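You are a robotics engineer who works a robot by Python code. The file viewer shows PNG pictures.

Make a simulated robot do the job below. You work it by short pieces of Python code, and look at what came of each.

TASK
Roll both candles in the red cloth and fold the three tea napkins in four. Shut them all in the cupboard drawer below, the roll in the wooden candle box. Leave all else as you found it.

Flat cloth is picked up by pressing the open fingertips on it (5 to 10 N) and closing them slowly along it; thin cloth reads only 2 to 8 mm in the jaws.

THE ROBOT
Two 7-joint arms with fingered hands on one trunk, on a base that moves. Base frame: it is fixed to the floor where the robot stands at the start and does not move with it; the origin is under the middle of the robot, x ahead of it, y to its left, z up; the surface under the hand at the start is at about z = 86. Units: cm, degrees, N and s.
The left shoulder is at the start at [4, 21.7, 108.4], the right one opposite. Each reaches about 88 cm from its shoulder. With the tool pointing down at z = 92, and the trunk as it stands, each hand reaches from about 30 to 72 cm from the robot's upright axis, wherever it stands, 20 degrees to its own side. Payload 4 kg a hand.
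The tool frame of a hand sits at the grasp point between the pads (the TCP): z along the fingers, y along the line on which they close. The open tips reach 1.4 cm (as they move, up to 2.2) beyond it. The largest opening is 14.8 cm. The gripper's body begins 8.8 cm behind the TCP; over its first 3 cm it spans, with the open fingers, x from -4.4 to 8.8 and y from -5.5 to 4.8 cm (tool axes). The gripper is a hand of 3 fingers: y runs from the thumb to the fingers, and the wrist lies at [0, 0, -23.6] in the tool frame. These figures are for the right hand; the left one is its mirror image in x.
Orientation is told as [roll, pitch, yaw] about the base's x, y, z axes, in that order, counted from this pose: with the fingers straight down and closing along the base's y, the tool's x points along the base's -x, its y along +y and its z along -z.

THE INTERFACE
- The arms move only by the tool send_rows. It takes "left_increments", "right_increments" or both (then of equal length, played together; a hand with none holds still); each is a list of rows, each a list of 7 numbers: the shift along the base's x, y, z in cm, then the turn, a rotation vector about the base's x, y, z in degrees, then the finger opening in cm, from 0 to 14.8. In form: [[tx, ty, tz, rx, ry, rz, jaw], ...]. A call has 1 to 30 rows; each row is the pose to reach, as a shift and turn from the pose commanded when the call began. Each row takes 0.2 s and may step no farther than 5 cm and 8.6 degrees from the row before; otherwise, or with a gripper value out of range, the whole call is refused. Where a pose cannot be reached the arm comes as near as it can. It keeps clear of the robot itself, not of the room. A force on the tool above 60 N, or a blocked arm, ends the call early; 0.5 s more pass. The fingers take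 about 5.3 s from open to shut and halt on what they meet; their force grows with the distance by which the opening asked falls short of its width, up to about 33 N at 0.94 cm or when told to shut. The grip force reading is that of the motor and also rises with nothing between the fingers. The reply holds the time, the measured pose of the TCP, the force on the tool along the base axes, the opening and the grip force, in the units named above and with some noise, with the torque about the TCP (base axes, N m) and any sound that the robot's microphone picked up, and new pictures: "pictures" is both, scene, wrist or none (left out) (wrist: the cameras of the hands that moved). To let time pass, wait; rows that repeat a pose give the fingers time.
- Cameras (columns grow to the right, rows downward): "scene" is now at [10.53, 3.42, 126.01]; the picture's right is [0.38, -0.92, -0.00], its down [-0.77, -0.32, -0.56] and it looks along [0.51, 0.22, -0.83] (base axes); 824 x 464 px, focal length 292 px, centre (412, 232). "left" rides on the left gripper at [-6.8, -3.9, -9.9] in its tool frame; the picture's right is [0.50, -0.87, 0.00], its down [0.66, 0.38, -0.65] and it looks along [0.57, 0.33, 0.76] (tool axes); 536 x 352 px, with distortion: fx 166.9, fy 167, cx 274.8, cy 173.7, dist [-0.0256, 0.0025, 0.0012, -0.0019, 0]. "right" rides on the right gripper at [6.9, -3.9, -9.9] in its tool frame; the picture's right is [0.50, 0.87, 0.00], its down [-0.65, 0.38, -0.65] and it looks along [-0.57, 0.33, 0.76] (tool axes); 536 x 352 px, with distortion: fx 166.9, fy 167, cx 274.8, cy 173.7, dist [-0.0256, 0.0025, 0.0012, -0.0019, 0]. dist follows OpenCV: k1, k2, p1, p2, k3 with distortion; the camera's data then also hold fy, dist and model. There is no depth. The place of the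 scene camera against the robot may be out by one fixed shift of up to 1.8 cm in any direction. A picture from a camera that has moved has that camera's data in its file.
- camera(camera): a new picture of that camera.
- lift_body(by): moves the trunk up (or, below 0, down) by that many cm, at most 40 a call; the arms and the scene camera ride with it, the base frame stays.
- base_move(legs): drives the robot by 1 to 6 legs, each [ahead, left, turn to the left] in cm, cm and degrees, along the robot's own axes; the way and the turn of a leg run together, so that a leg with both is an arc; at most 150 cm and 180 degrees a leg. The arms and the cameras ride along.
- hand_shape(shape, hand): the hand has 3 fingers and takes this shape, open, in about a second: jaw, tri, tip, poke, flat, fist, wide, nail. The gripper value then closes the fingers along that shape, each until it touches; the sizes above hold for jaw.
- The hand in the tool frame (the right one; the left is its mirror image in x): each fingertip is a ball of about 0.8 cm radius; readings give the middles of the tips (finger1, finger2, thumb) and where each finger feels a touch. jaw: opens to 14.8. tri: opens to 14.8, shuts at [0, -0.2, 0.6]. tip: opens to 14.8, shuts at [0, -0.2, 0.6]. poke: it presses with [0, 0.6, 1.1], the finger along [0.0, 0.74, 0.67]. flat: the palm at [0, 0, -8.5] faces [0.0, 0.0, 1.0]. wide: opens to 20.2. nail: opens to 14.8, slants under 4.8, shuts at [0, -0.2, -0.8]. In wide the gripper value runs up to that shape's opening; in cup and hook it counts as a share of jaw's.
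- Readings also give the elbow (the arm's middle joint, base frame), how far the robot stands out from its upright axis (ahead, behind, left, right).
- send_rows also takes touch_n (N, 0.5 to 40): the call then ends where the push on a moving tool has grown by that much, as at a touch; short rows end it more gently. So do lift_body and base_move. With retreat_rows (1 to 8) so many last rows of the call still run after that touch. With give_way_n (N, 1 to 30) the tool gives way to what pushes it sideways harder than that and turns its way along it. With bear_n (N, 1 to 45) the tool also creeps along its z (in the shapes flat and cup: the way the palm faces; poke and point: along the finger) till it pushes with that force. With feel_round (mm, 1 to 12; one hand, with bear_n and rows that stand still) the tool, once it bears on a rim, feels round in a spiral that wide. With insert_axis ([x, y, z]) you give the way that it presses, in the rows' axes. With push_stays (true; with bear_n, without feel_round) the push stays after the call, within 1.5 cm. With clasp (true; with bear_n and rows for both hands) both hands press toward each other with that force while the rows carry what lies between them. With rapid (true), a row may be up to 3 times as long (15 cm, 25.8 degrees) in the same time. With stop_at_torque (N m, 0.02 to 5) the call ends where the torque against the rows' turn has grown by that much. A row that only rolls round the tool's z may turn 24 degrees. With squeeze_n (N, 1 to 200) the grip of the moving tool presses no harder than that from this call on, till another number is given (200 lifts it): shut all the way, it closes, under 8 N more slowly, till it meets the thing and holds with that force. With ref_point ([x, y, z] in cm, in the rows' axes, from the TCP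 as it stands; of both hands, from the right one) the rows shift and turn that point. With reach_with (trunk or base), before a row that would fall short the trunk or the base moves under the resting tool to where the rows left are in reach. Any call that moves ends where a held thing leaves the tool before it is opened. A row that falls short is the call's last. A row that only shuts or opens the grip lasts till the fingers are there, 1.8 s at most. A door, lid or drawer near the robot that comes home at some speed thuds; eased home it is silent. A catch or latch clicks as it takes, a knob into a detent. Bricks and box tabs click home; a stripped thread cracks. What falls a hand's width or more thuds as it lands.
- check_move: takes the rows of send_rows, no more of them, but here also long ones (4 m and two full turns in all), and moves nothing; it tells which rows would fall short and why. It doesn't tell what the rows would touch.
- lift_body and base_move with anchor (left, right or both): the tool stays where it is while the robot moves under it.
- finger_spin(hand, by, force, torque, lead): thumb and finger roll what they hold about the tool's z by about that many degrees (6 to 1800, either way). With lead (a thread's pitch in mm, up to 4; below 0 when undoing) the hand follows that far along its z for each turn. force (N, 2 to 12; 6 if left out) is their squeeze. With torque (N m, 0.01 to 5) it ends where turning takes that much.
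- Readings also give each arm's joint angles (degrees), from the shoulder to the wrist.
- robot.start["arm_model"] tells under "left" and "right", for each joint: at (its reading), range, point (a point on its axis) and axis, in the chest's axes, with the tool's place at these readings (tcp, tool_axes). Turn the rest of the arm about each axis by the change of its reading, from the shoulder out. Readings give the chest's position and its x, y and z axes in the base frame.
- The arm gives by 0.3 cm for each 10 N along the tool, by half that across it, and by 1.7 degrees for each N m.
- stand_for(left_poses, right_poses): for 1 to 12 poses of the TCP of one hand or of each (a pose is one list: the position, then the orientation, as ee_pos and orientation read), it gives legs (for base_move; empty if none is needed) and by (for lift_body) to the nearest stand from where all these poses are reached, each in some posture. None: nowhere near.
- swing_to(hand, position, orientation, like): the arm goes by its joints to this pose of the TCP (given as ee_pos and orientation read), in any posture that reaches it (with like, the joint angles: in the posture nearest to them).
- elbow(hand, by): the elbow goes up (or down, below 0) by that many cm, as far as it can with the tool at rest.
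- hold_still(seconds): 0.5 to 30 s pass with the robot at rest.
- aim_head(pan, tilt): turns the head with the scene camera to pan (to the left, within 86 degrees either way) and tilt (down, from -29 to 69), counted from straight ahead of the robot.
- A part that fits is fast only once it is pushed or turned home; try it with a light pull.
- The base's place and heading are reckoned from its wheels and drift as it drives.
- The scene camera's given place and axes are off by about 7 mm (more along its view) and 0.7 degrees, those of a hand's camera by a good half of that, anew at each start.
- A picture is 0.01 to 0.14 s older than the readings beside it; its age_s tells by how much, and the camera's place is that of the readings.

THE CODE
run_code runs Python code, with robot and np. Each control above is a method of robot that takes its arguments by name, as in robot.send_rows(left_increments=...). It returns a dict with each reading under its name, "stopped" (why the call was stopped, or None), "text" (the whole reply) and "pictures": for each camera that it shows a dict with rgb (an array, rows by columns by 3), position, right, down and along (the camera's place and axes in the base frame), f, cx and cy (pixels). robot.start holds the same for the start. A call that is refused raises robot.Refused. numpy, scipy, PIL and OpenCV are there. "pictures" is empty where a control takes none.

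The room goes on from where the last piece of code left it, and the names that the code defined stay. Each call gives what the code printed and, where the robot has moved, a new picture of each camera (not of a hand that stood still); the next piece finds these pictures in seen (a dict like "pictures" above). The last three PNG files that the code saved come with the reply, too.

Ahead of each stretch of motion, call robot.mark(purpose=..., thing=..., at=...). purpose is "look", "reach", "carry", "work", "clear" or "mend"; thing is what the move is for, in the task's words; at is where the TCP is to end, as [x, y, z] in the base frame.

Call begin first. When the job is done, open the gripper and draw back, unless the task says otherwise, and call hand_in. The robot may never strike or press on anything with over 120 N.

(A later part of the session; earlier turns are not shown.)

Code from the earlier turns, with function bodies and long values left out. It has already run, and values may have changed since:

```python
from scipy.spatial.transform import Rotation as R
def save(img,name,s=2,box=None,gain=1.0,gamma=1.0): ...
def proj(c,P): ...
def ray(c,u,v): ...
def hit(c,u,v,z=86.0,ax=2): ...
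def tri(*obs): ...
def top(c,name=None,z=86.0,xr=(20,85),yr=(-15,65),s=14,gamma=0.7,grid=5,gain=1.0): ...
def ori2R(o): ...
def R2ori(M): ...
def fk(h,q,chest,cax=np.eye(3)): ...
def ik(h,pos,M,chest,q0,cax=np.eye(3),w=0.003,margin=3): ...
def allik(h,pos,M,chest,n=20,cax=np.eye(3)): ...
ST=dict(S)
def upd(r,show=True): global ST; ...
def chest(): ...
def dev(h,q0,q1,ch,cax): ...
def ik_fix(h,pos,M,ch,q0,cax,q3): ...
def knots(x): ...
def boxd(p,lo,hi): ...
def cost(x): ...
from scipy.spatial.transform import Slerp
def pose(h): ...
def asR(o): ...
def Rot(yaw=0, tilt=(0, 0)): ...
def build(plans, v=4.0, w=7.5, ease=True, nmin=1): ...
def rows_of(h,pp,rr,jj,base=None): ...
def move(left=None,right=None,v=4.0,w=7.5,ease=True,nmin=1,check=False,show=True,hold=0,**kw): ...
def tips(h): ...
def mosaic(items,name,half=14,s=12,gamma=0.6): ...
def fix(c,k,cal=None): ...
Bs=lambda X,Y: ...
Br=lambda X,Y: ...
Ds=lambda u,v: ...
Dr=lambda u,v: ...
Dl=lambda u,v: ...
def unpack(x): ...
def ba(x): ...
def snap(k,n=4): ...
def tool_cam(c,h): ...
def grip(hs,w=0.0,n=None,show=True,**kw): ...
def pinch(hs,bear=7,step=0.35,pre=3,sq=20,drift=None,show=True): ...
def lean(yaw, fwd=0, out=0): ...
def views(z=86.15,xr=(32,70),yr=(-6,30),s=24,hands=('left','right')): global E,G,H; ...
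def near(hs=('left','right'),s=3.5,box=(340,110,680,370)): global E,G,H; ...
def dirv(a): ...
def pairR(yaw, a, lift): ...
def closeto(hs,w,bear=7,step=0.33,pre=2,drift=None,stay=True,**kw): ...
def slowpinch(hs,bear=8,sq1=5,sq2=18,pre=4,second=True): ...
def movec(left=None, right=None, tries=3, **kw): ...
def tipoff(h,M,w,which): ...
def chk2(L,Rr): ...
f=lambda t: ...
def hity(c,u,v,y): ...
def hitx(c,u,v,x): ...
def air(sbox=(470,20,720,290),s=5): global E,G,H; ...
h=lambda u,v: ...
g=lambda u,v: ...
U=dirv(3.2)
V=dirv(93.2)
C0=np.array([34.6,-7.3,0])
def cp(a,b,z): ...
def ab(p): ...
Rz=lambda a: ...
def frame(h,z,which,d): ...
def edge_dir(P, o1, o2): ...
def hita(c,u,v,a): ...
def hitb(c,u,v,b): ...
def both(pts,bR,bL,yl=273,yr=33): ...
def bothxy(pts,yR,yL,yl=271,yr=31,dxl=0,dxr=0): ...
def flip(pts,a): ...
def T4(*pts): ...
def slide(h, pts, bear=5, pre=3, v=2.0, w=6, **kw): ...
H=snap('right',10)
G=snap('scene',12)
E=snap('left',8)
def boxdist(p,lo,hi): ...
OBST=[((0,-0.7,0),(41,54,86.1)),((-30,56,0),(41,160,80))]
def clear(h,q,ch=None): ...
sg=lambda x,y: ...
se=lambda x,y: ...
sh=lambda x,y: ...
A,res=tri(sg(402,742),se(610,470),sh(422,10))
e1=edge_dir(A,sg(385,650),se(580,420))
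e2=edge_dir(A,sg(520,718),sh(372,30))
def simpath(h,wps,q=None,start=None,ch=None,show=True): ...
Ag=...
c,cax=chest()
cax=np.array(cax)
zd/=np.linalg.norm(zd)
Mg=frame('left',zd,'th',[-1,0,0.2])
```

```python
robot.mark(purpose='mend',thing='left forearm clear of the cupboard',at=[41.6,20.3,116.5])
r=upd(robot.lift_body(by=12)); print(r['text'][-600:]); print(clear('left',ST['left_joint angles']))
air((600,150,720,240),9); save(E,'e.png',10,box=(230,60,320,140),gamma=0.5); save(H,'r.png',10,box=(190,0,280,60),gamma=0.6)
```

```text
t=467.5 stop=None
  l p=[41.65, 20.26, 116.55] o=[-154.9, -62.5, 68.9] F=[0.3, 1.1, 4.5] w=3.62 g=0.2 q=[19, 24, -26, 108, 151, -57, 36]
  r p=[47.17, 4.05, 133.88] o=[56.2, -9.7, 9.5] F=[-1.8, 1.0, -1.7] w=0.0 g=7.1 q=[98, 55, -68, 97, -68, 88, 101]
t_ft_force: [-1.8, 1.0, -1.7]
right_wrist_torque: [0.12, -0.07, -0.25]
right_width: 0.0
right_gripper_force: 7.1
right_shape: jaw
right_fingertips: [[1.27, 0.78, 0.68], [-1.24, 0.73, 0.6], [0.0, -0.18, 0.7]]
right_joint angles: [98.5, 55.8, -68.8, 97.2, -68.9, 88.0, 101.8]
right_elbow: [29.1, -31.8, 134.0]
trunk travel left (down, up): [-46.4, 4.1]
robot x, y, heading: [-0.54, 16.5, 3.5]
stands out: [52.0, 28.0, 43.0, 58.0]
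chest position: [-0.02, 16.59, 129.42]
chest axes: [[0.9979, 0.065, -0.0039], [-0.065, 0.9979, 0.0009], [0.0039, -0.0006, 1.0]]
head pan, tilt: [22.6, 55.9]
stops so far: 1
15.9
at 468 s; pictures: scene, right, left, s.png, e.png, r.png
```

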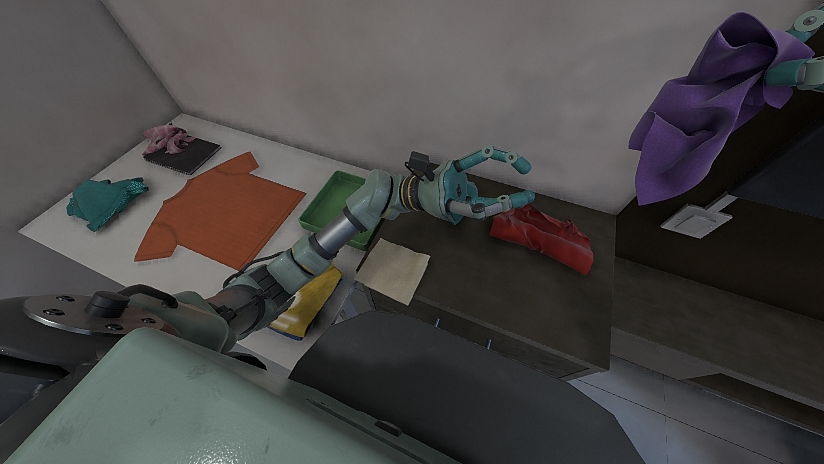

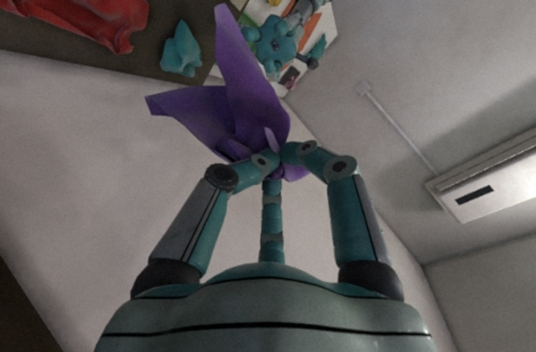

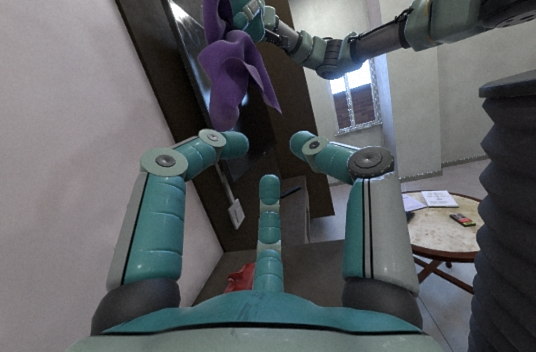

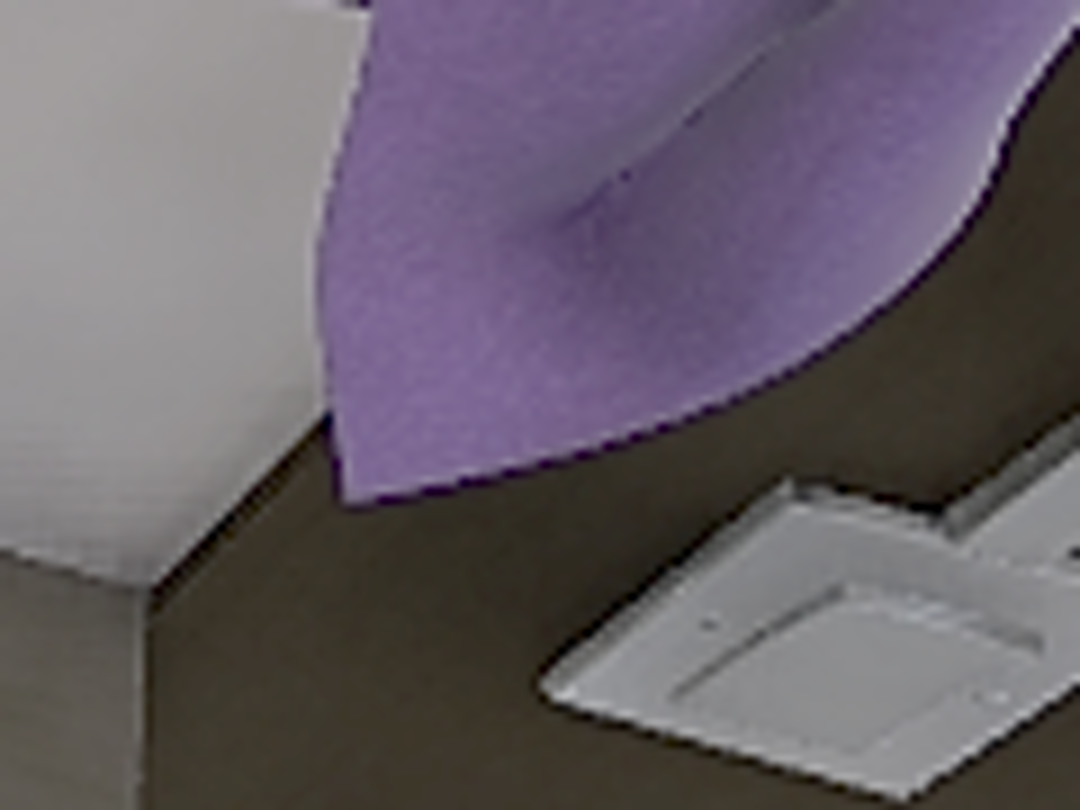

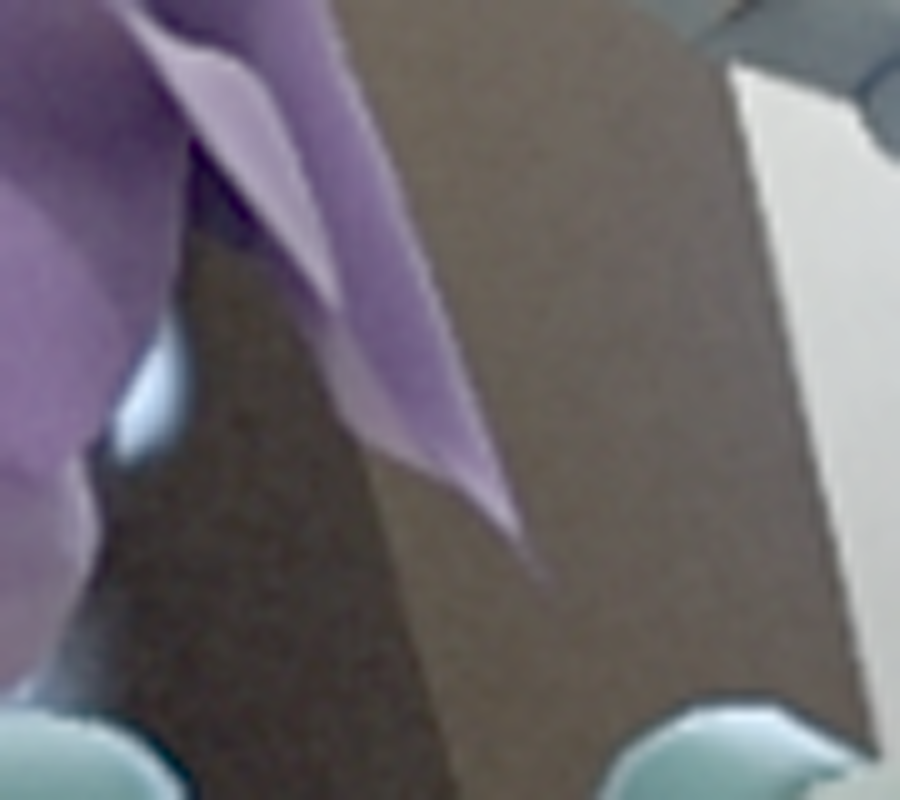

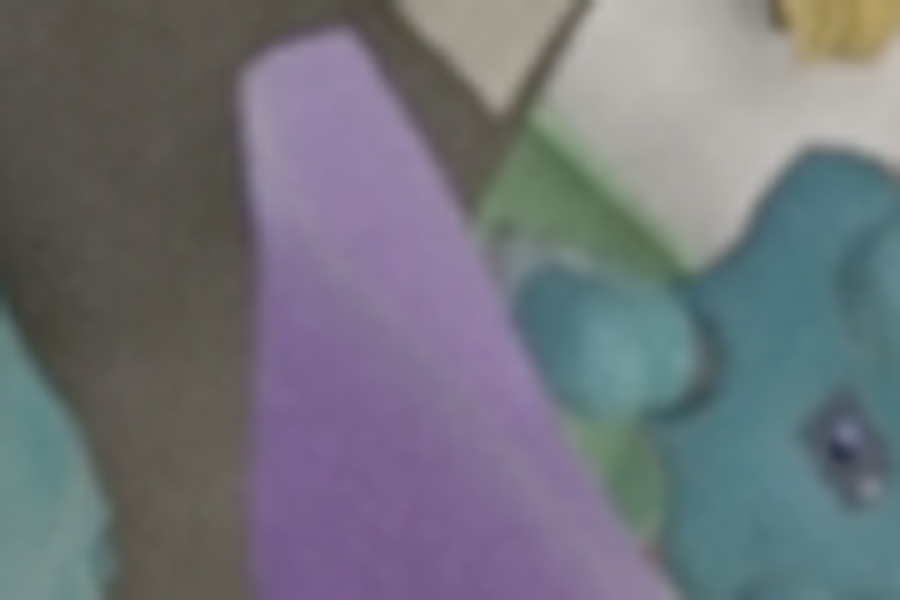

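```python
sg=lambda x,y:(G,600+x/9-0.45,150+y/9-0.45); se=lambda x,y:(E,230+x/10-0.45,60+y/10-0.45); sh=lambda x,y:(H,190+x/10-0.45,y/10-0.45)
for e_ in ((555,590),(575,620)): print(tri(sg(343,505),se(*e_),sh(347,24)))
print(tri(sg(343,505),sh(347,24)), tri(sg(322,280),se(470,420)), tri(sg(640,435),sh(243,70),se(365,445)))
A=tri(sg(343,505),se(565,605),sh(347,24))[0]
zd=np.array([0.15,-np.cos(np.radians(38)),np.sin(np.radians(38))]); zd/=np.linalg.norm(zd); Mg=frame('left',zd,'th',[-1,0,0.2])
gp=A+2.2*np.array([0.2,-0.06,0.98])-0.6*zd; print(A,gp)
simpath('left',[(gp-5*zd,Mg),(gp,Mg)])
```

```text
(array([ 41.91,   7.12, 119.82]), array([0.17, 0.3 , 0.24]))
(array([ 41.88,   7.15, 119.59]), array([0.09, 0.01, 0.1 ]))
(array([ 41.87,   7.15, 119.59]), array([0.1, 0.1])) (array([ 42.28,   9.14, 122.47]), array([0.13, 0.13])) (array([ 43.31,   4.96, 122.01]), array([0.82, 1.  , 1.78]))
[ 41.89   7.13 119.71] [ 42.24099573   7.46557549 121.50068999]
l [ 41.5  11.4 118.5] q [ 16.   6. -28. 104. 147. -52.  27.] err 0.00 elb [14. 42. 95.] wr [ 38.  30. 104.] clear 13.3
l [ 42.2   7.5 121.5] q [ 20.   3. -32. 104. 141. -45.  29.] err 0.00 elb [17. 39. 96.] wr [ 39.  26. 107.] clear 13.6
at 468 s; pictures: none, as the robot has not moved
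```

```python
gp=gp+[0.25,0,0]
robot.mark(purpose='reach',thing='corner of the purple tea napkin',at=list(map(float,gp)))
move(left=[(gp-5*zd,Mg,3.8),(gp,Mg,3.6)],v=2,w=5,hold=1)
air((570,110,750,260),6); save(E,'e.png',6,box=(190,60,350,200),gamma=0.7)
```

```text
t=471.1 stop=None
  l p=[42.48, 7.61, 121.59] o=[-160.9, -50.0, 76.6] F=[-0.9, 1.1, 3.5] w=3.65 g=0.1 q=[20, 2, -32, 105, 139, -44, 29]
  r p=[47.13, 4.09, 134.01] o=[56.2, -9.7, 9.5] F=[-1.5, 1.5, -1.7] w=0.0 g=7.2 q=[98, 55, -68, 97, -68, 88, 102]
   ["left joints allow a turn about the tool's z of: [40.0, -160.0]", 'stops so far: 1']
at 471 s; pictures: scene, left, s.png, r.png, e.png
```

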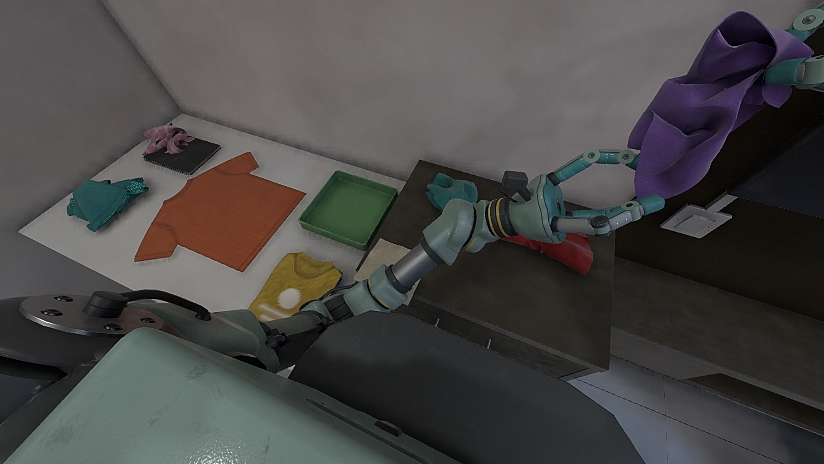

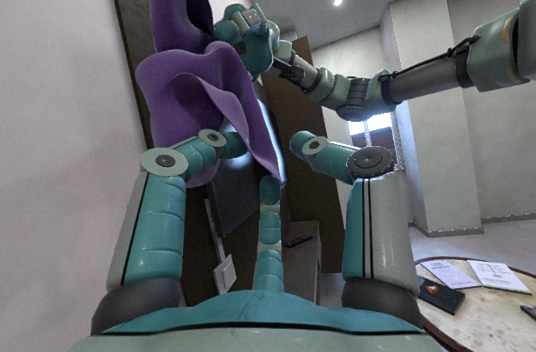

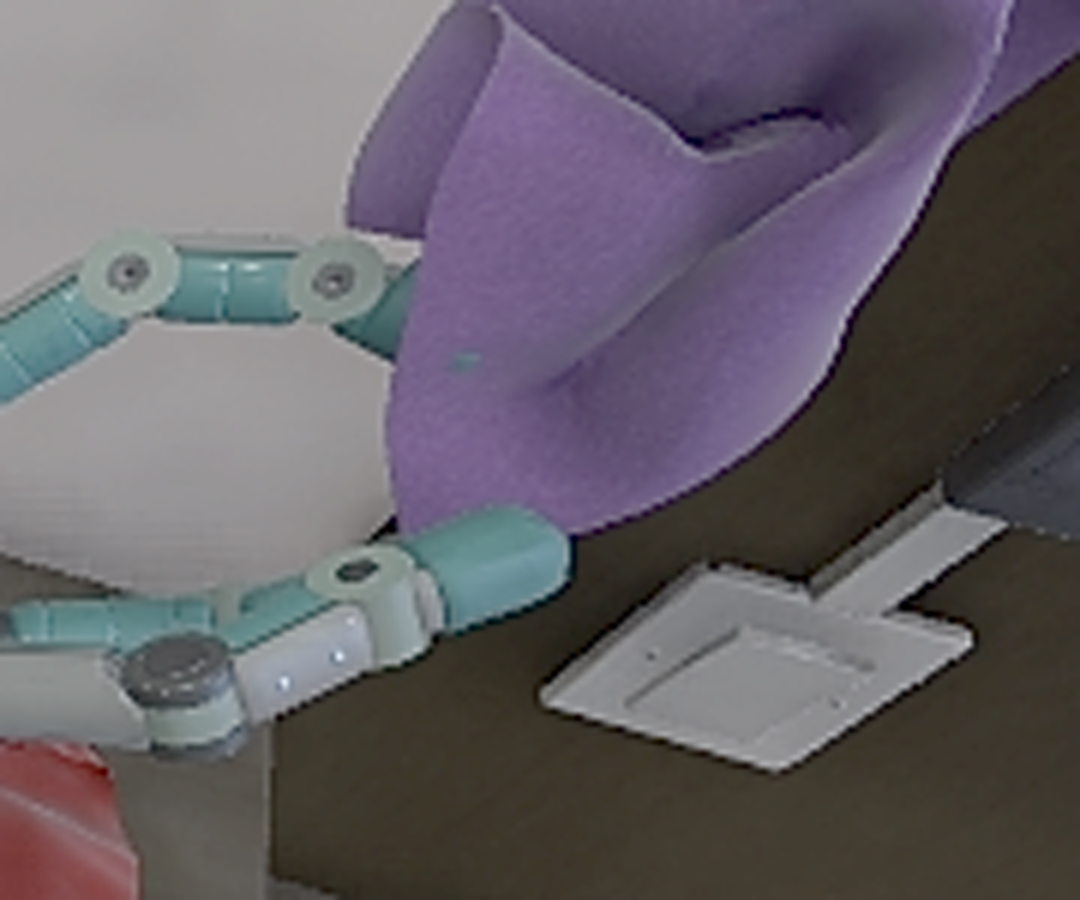

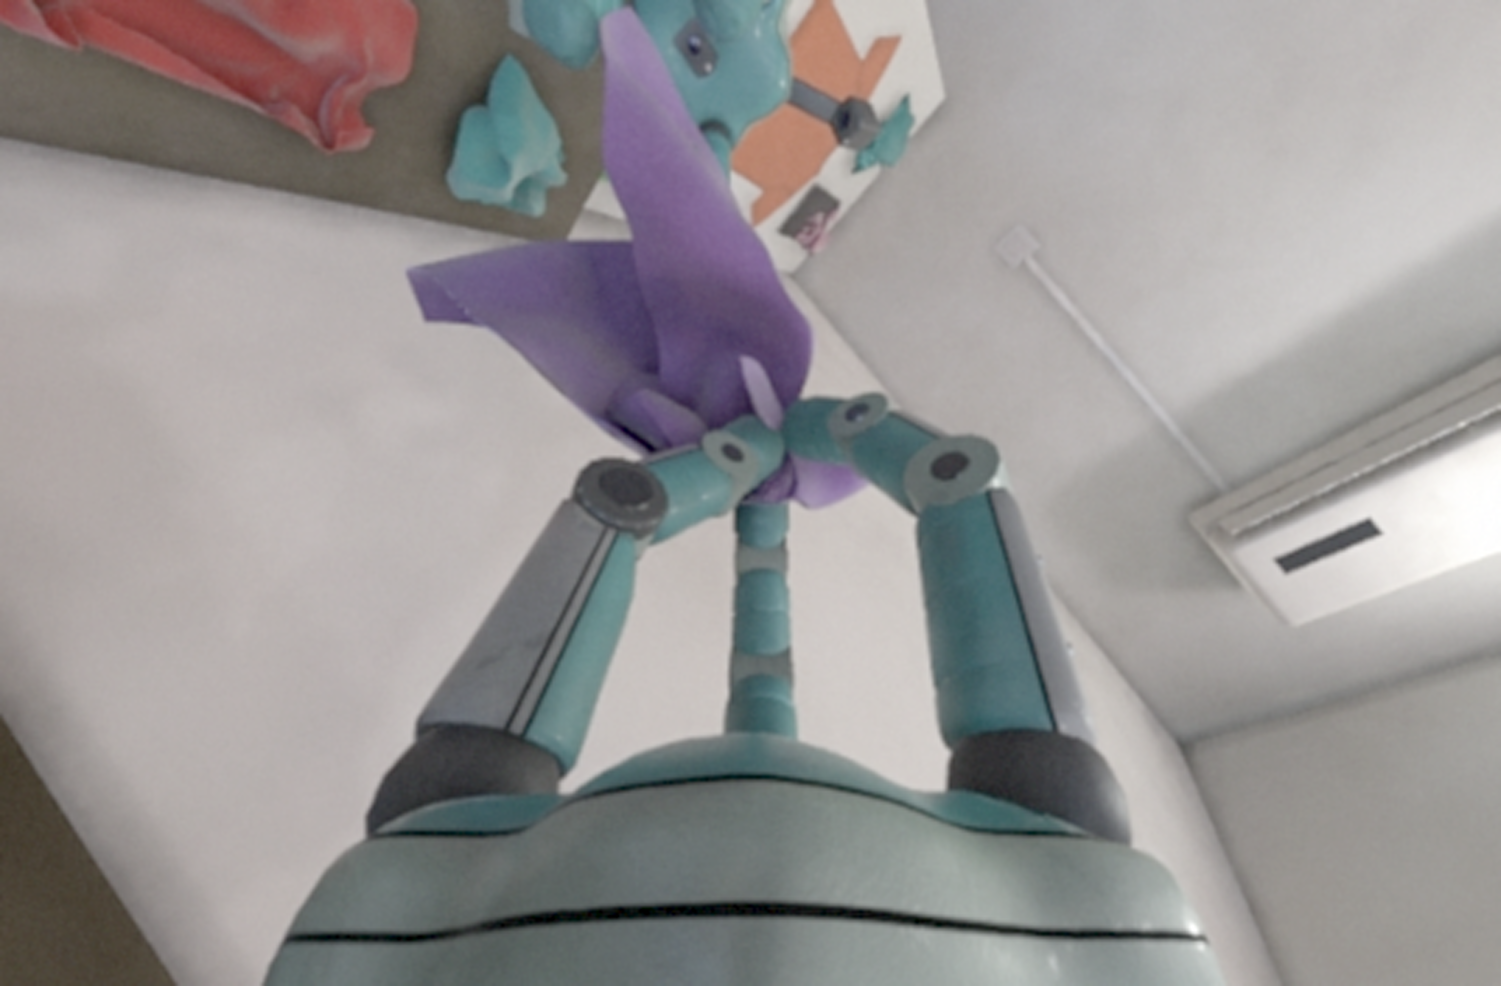

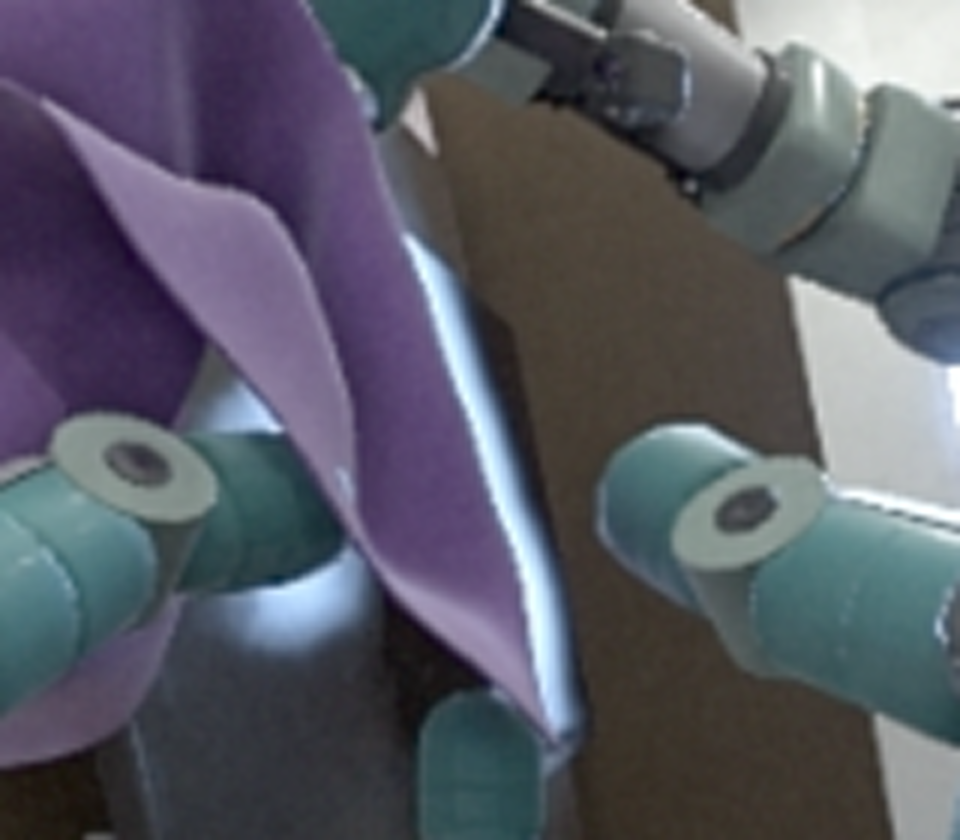

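```python
grip('left',0,n=2,squeeze_n=16); print(ST['left_fingertips'])
wl=[((43,13,124),lean(275,0,100),0),((43,16,127),lean(273,0,65),0)]; wr=[((47,2,129),lean(18,0,-55),0),((46,4,123),lean(20,0,-55),0)]
simpath('left',wl)
rc=move(left=wl,right=wr,check=True)
if 'every row' in rc['text'] and ST['left_gripper_force']>12:
    robot.mark(purpose='carry',thing='purple tea napkin, by its corner',at=[43,16,127])
    movec(left=wl,right=wr,v=2.5,w=7)
    robot.mark(purpose='clear',thing='purple tea napkin',at=[44,-10,118])
    movec(left=[((43,16,127),lean(273,0,58),0),((43,15,126),lean(273,0,30),0)],right=[((46,3.5,123.3),None,3.6),((44,-10,118),lean(28,0,-70),3.6)],v=2.5,w=6,hold=3)
air((460,60,760,340),3.5)
```

```text
t=473.8 stop=None
  l p=[42.45, 7.59, 121.59] o=[-160.9, -50.0, 76.6] F=[0.2, 1.1, 3.6] w=0.0 g=15.9 q=[20, 2, -32, 105, 139, -44, 29]
  r p=[47.1, 4.05, 134.02] o=[56.2, -9.7, 9.5] F=[-1.2, 0.9, -1.4] w=0.0 g=7.7 q=[98, 55, -68, 97, -68, 88, 102]
[[-0.68, 0.56, 0.66], [0.31, 0.69, 0.84], [0.03, -0.65, 0.75]]
l [ 43.  13. 124.] q [ 43.  27. -42. 114. 128. -42.  53.] err 0.00 elb [ 26.  55. 107.] wr [ 42.  36. 120.] clear 14.9
l [ 43.  16. 127.] q [ 79.  37. -60. 115. 126. -61.  89.] err 0.00 elb [ 31.  60. 125.] wr [ 42.  37. 137.] clear 27.1
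11 rows: every row is in reach
left fingertips at the last pose, as now bent (base frame): [[43.6, 15.1, 127.4], [43.8, 15.5, 126.4], [42.5, 15.3, 126.7]]
right fingertips at the last pose, as now bent (base frame): [[44.5, 4.9, 122.9], [47.0, 5.4, 123.5], [46.0, 4.7, 122.6]]
t=478.2 stop=None
  l p=[43.02, 15.99, 127.03] o=[0.2, -65.2, -87.1] F=[1.2, -0.8, 3.1] w=0.0 g=16.3 q=[80, 37, -61, 115, 125, -58, 88]
  r p=[45.99, 4.17, 123.06] o=[54.1, -13.6, 12.8] F=[-1.2, 0.6, -1.0] w=0.0 g=7.6 q=[85, 60, -70, 107, -70, 76, 95]
   ["left joints allow a turn about the tool's z of: [320.0, -130.0]", "right joints allow a turn about the tool's z of: [80.0, -270.0]", 'stops so far: 1']
t=482.0 stop=None
  l p=[42.96, 14.98, 126.0] o=[0.2, -29.9, -87.2] F=[1.0, -0.4, 1.7] w=0.0 g=16.0 q=[107, 24, -80, 104, 137, -85, 106]
  r p=[43.97, -10.03, 117.98] o=[68.0, -23.6, 12.2] F=[-1.8, 1.3, -1.4] w=3.65 g=0.2 q=[65, 77, -65, 94, -52, 88, 46]
   ["left joints allow a turn about the tool's z of: [330.0, -100.0]", "right joints allow a turn about the tool's z of: [130.0, -220.0]", 'stops so far: 1']
at 487 s; pictures: scene, right, left, s.png, r.png, e.png
```

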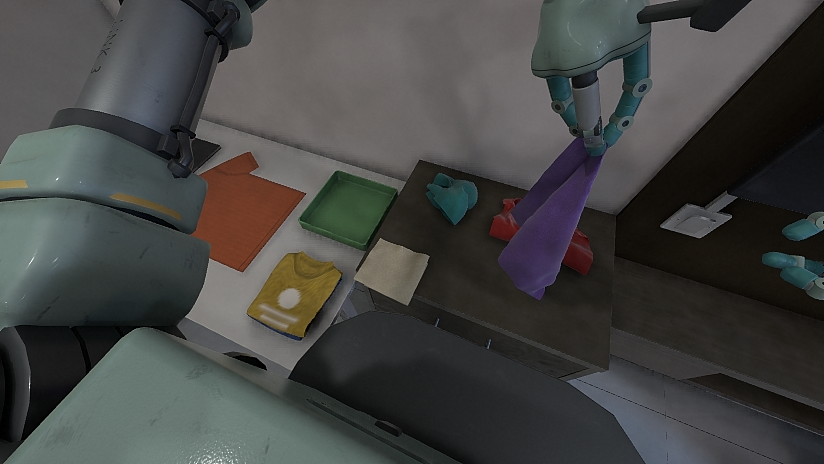

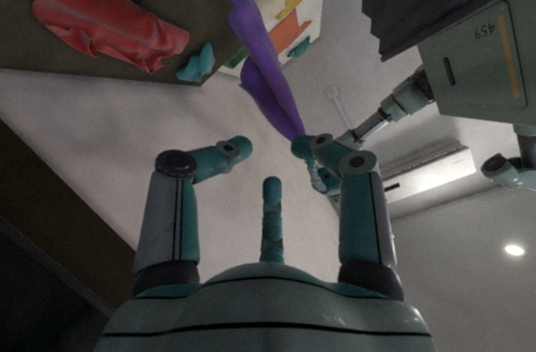

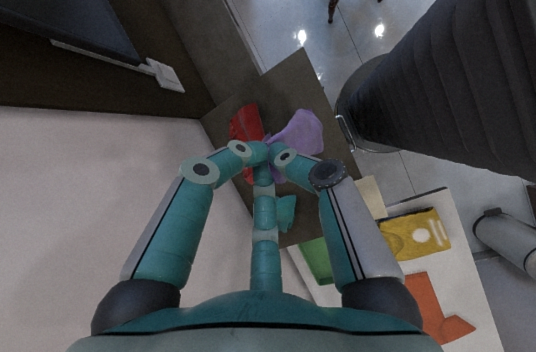

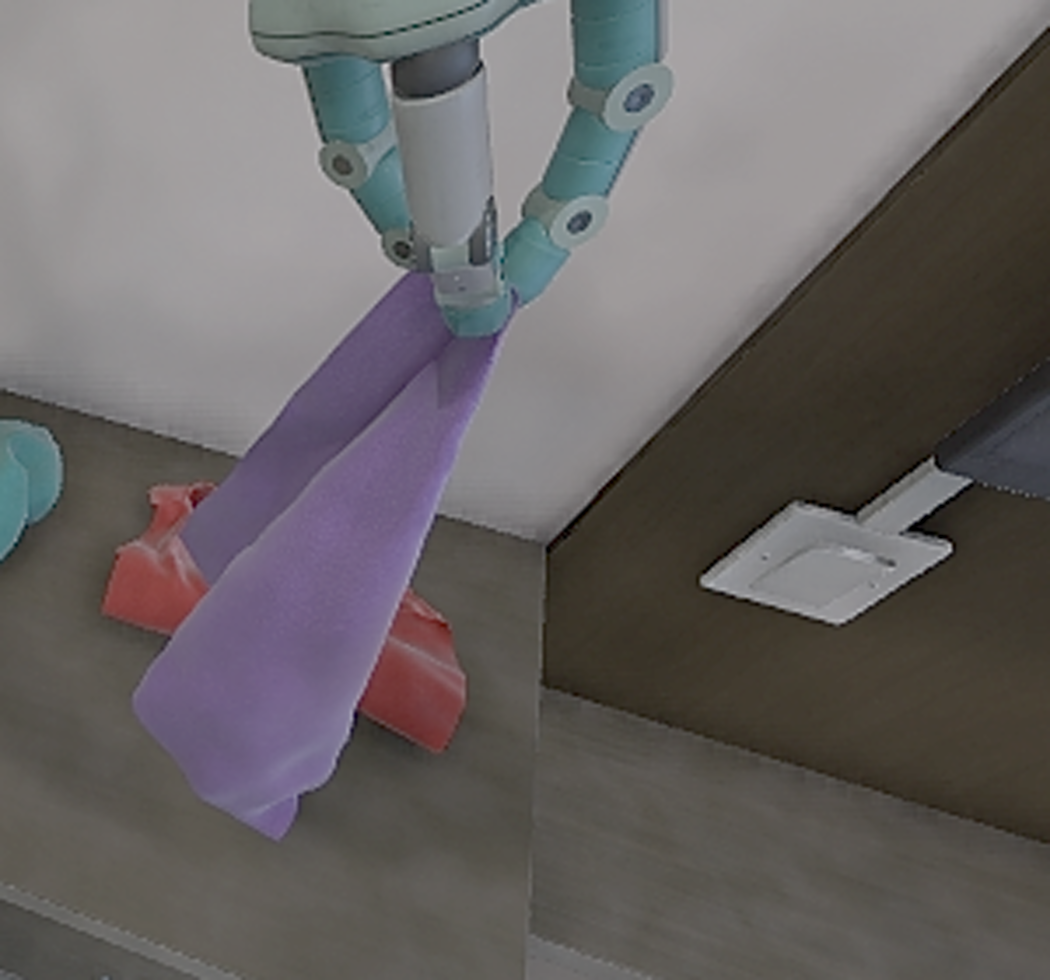

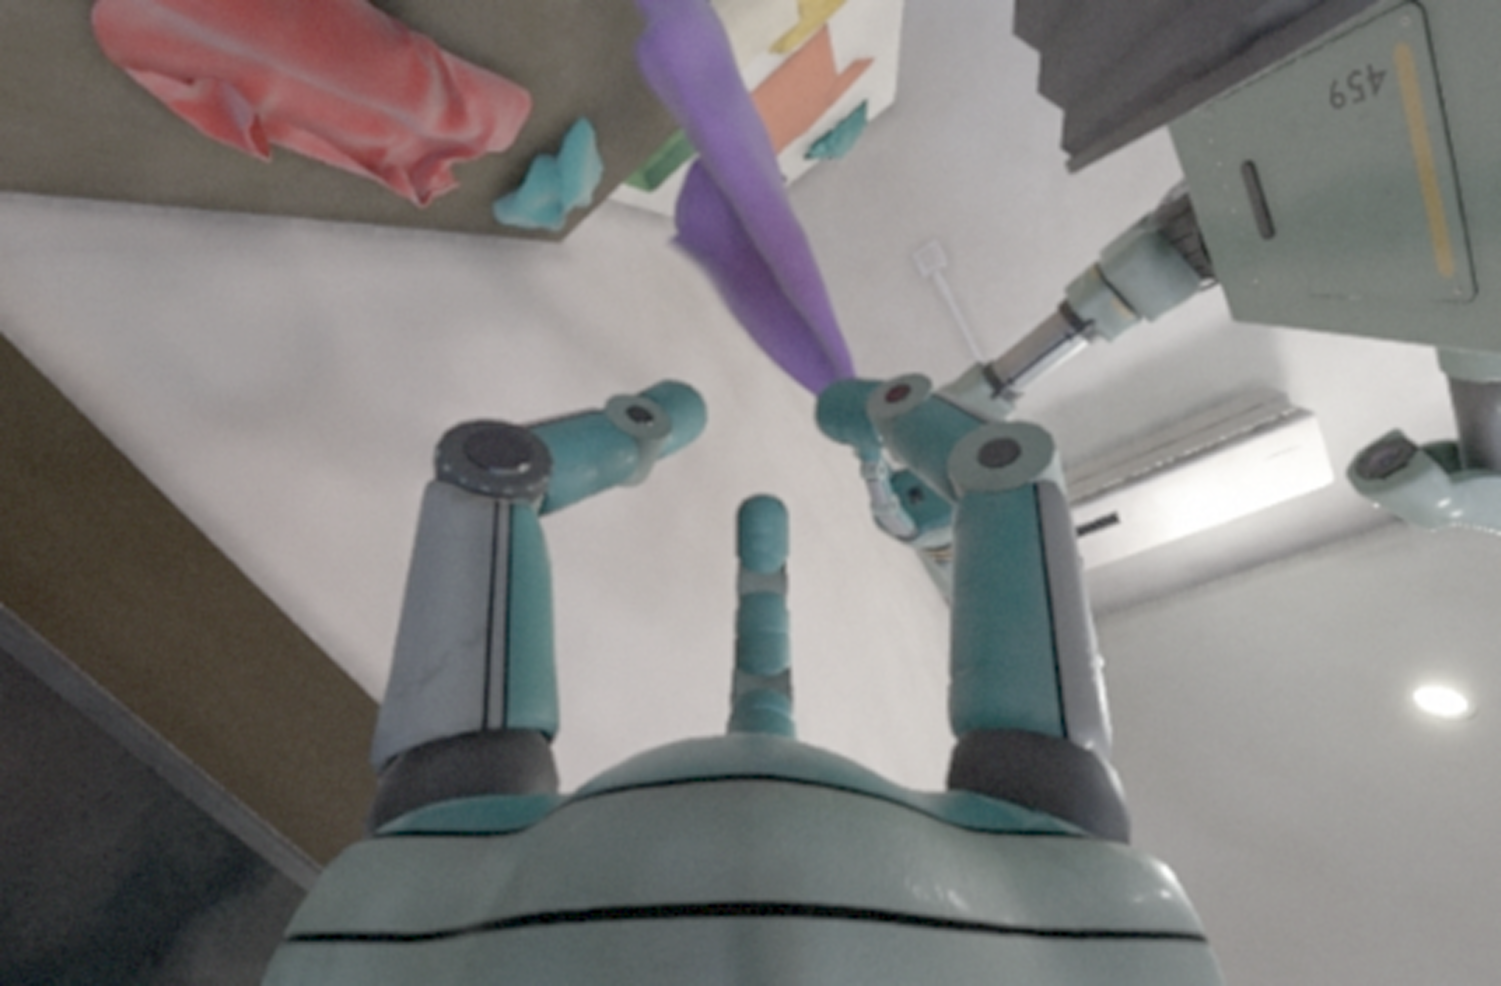

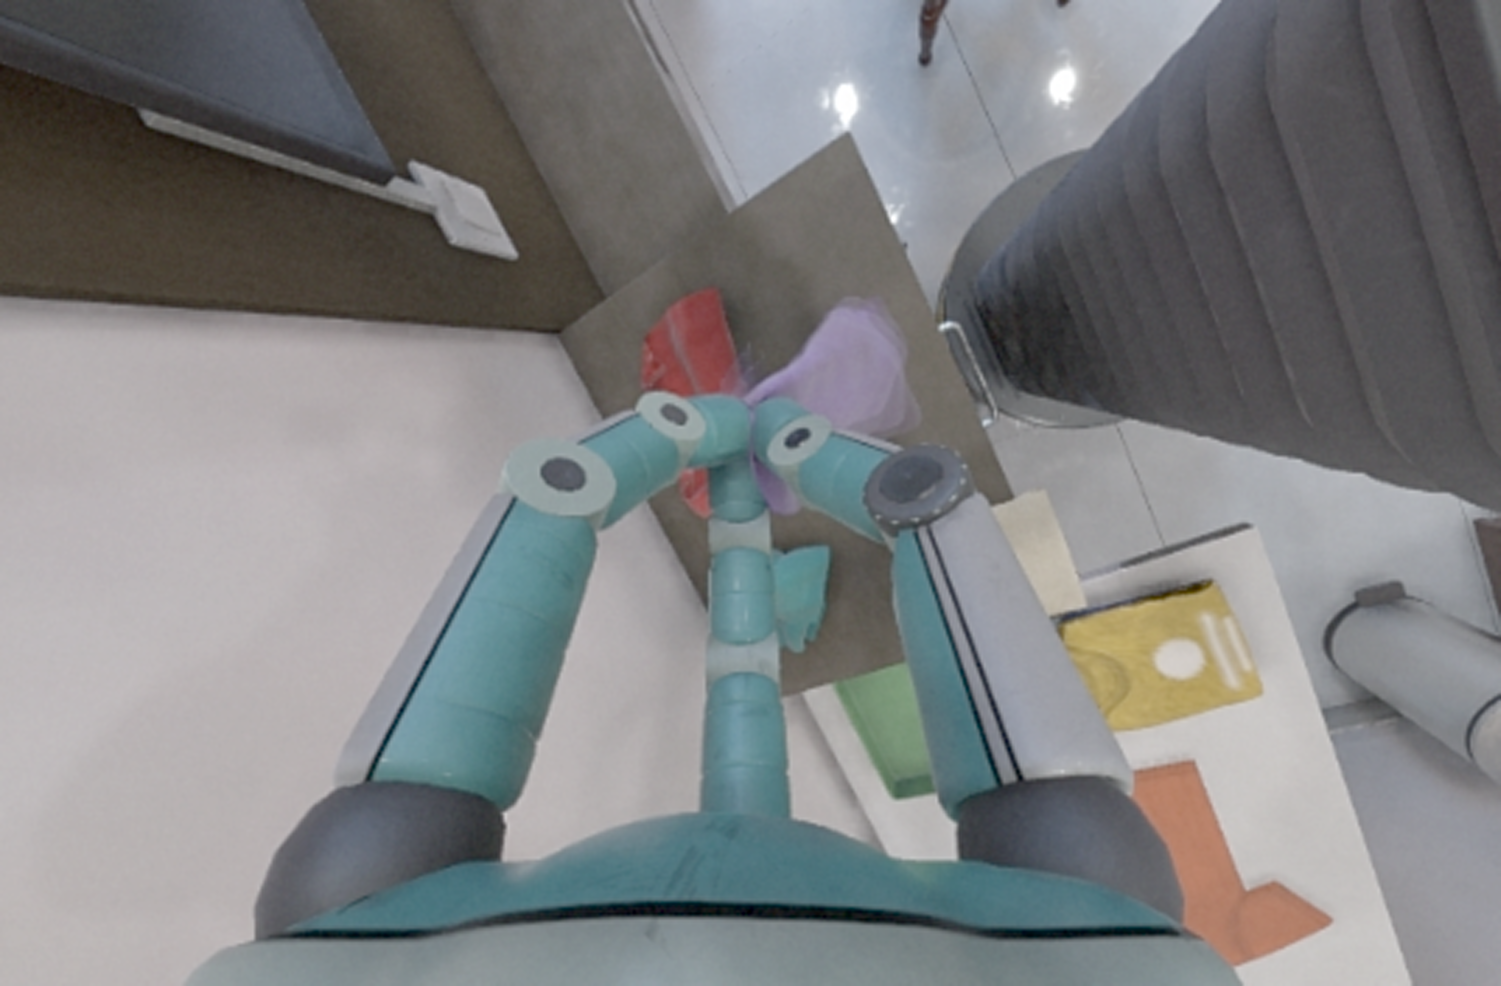

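```python
air((470,120,630,310),5.5); save(E,'e.png',9,box=(240,90,350,200),gamma=0.6); save(H,'r.png',6,box=(190,0,340,160),gamma=0.6)
```

```text
at 487 s; pictures: s.png, e.png, r.png
```

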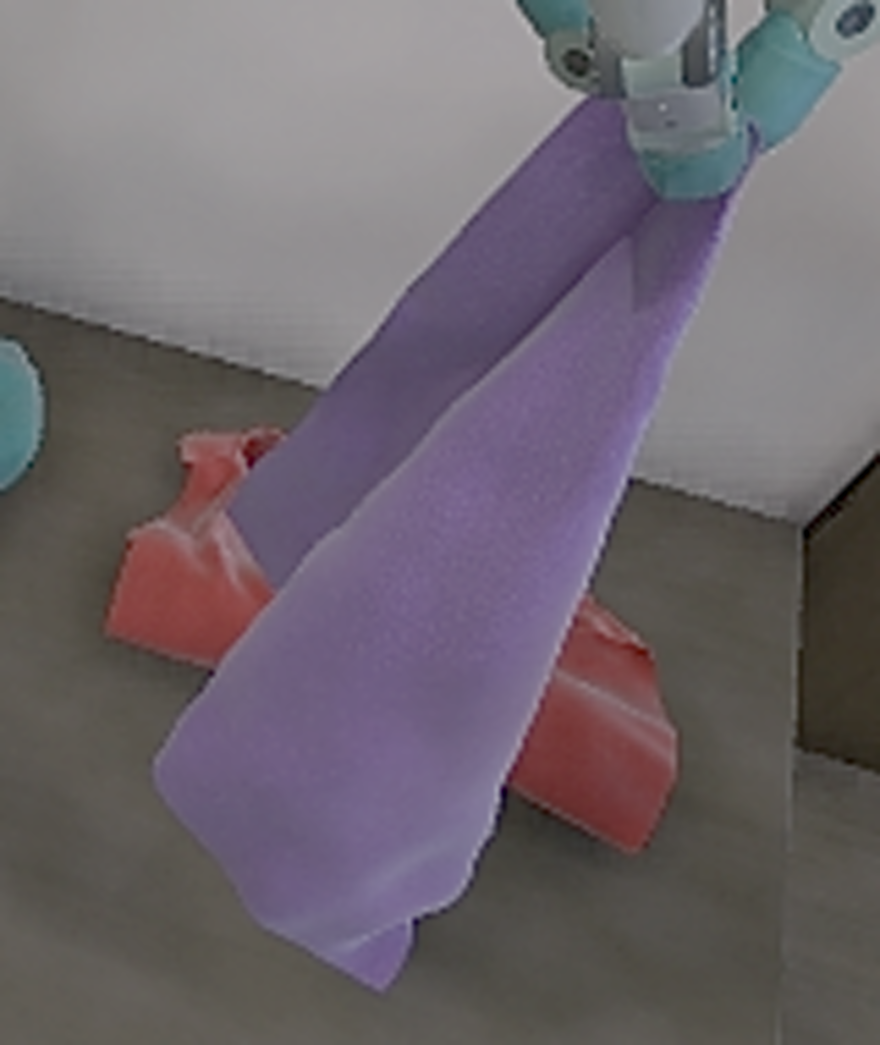

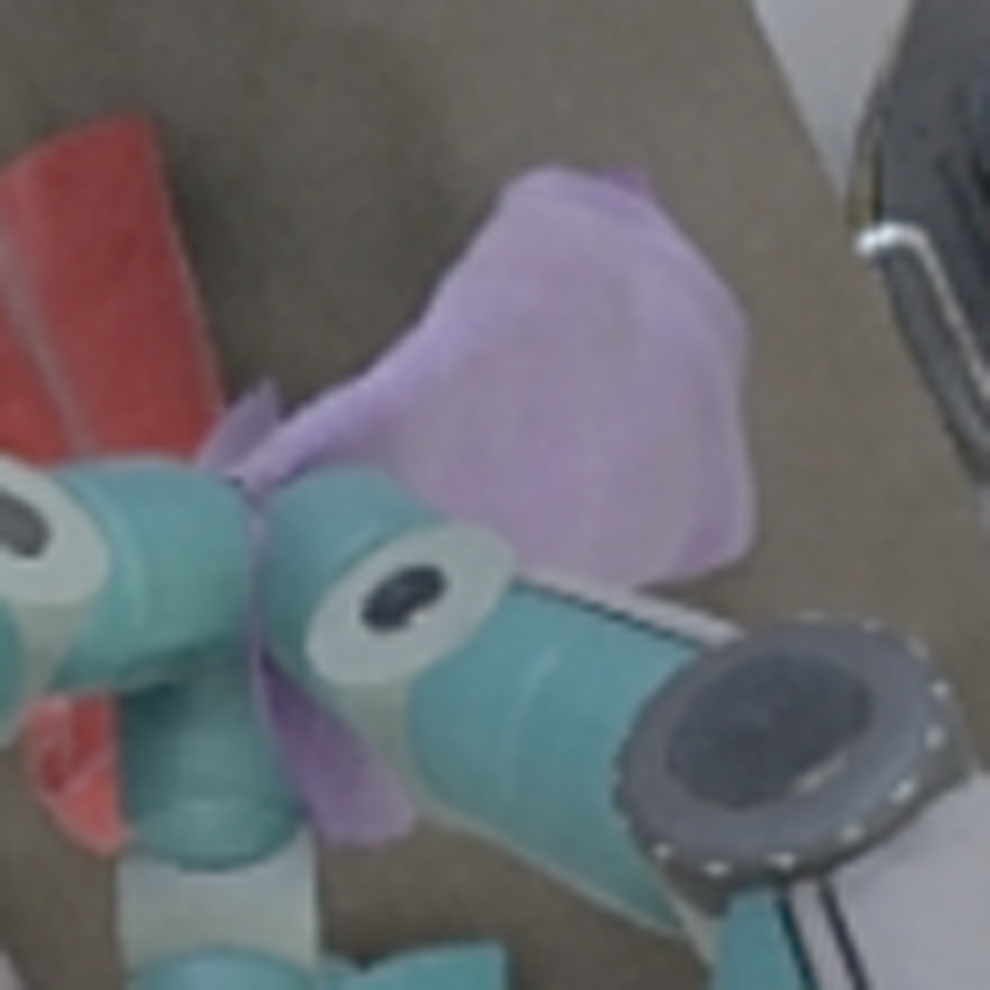

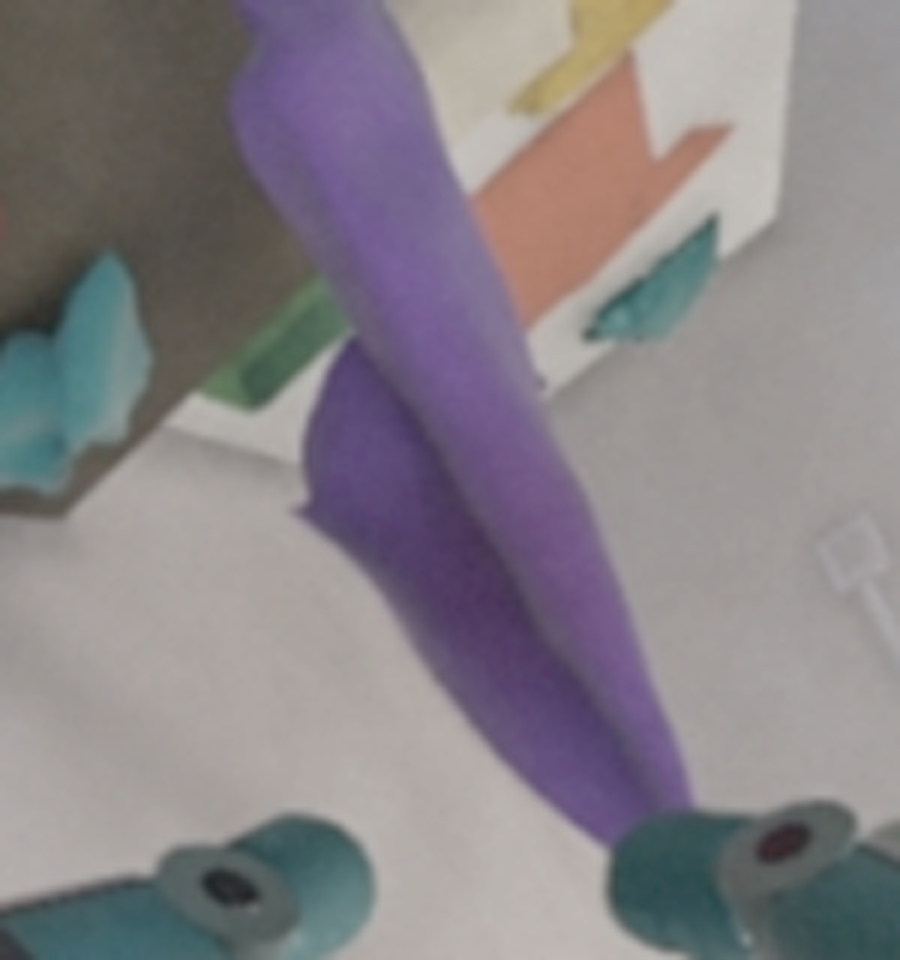

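```python
sg=lambda x,y:(G,470+x/5.5-0.4,120+y/5.5-0.4); se=lambda x,y:(E,240+x/9-0.45,90+y/9-0.45); sh=lambda x,y:(H,190+x/6-0.4,y/6-0.4)
pL=pose('left')[0]
for nm,o in dict(nearleft=(sg(153,770),se(748,555)),bottom=(sg(383,990),se(645,170)),nearmid=(sg(262,920),se(745,330)),right=(sg(465,895),se(530,172)),far=(sg(228,512),sh(292,510)),far2=(se(268,378),sh(292,510)),far3=(se(268,378),sh(235,100)),far4=(se(370,845),sh(292,510)),far5=(se(370,845),sg(228,512))).items():
    p,res=tri(*o); print(nm,p,res,np.linalg.norm(p-pL).round(1))
```

```text
nearleft [39.85 18.66 99.75] [0.19 0.19] 26.7
bottom [38.89  8.59 93.73] [0.3 0.3] 33.1
nearmid [37.99 13.55 96.6 ] [0.17 0.17] 29.9
right [41.49  7.81 97.31] [0.24 0.24] 29.6
far [ 49.36  19.74 102.78] [0.38 0.38] 24.6
far2 [ 47.55  10.4  105.74] [0.08 0.08] 21.3
far3 [45.95  9.42 98.4 ] [3.57 3.57] 28.3
far4 [ 50.43  21.58 102.59] [0.35 0.35] 25.4
far5 [ 50.52  20.68 101.72] [1.13 1.13] 26.1
at 487 s; pictures: none, as the robot has not moved
```

```python
C1=np.array([47.55,10.4,105.74])
zd=np.array([-0.1,1,0.05]); zd/=np.linalg.norm(zd); Mg=frame('right',zd,'f1',[-1,0,0])
wr=[(C1-8*zd+[0.3,0,0.3],Mg,3.4)]
simpath('right',wr+[(C1+2*zd,Mg)])
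rc=move(right=wr,check=True)
if 'every row' in rc['text']:
    robot.mark(purpose='reach',thing='second corner of the purple tea napkin',at=list(map(float,wr[0][0])))
    move(right=wr,v=3,w=6,hold=2); print(clear('right',ST['right_joint angles']))
air((470,120,700,330),4.5); save(E,'e.png',9,box=(220,60,350,170),gamma=0.6); save(H,'r.png',5,box=(170,30,380,230),gamma=0.5)
```

```text
r [ 48.6   2.4 105.6] q [ 47.  50. -65.  75. -39.  85.  18.] err 0.00 elb [ 26. -30. 113.] wr [ 51. -21. 104.] clear 20.4
r [ 47.4  12.4 105.8] q [ 46.  44. -65.  86. -37.  65.  28.] err 0.00 elb [ 28. -27. 111.] wr [ 50. -11. 105.] clear 18.7
7 rows: every row is in reach
right fingertips at the last pose, as now bent (base frame): [[46.0, 2.8, 105.6], [49.9, 3.1, 107.9], [49.9, 3.4, 103.4]]
t=488.8 stop=None
  l p=[42.97, 14.94, 126.0] o=[0.2, -29.9, -87.2] F=[1.0, -0.5, 1.4] w=0.0 g=15.8 q=[107, 24, -80, 104, 137, -85, 107]
  r p=[48.65, 2.52, 105.6] o=[93.2, -30.3, 4.4] F=[-2.5, 1.5, -1.1] w=3.46 g=0.1 q=[47, 51, -66, 76, -37, 84, 17]
   ["right joints allow a turn about the tool's z of: [190.0, -200.0]", 'stops so far: 1']
20.7
at 489 s; pictures: scene, right, s.png, e.png, r.png
```

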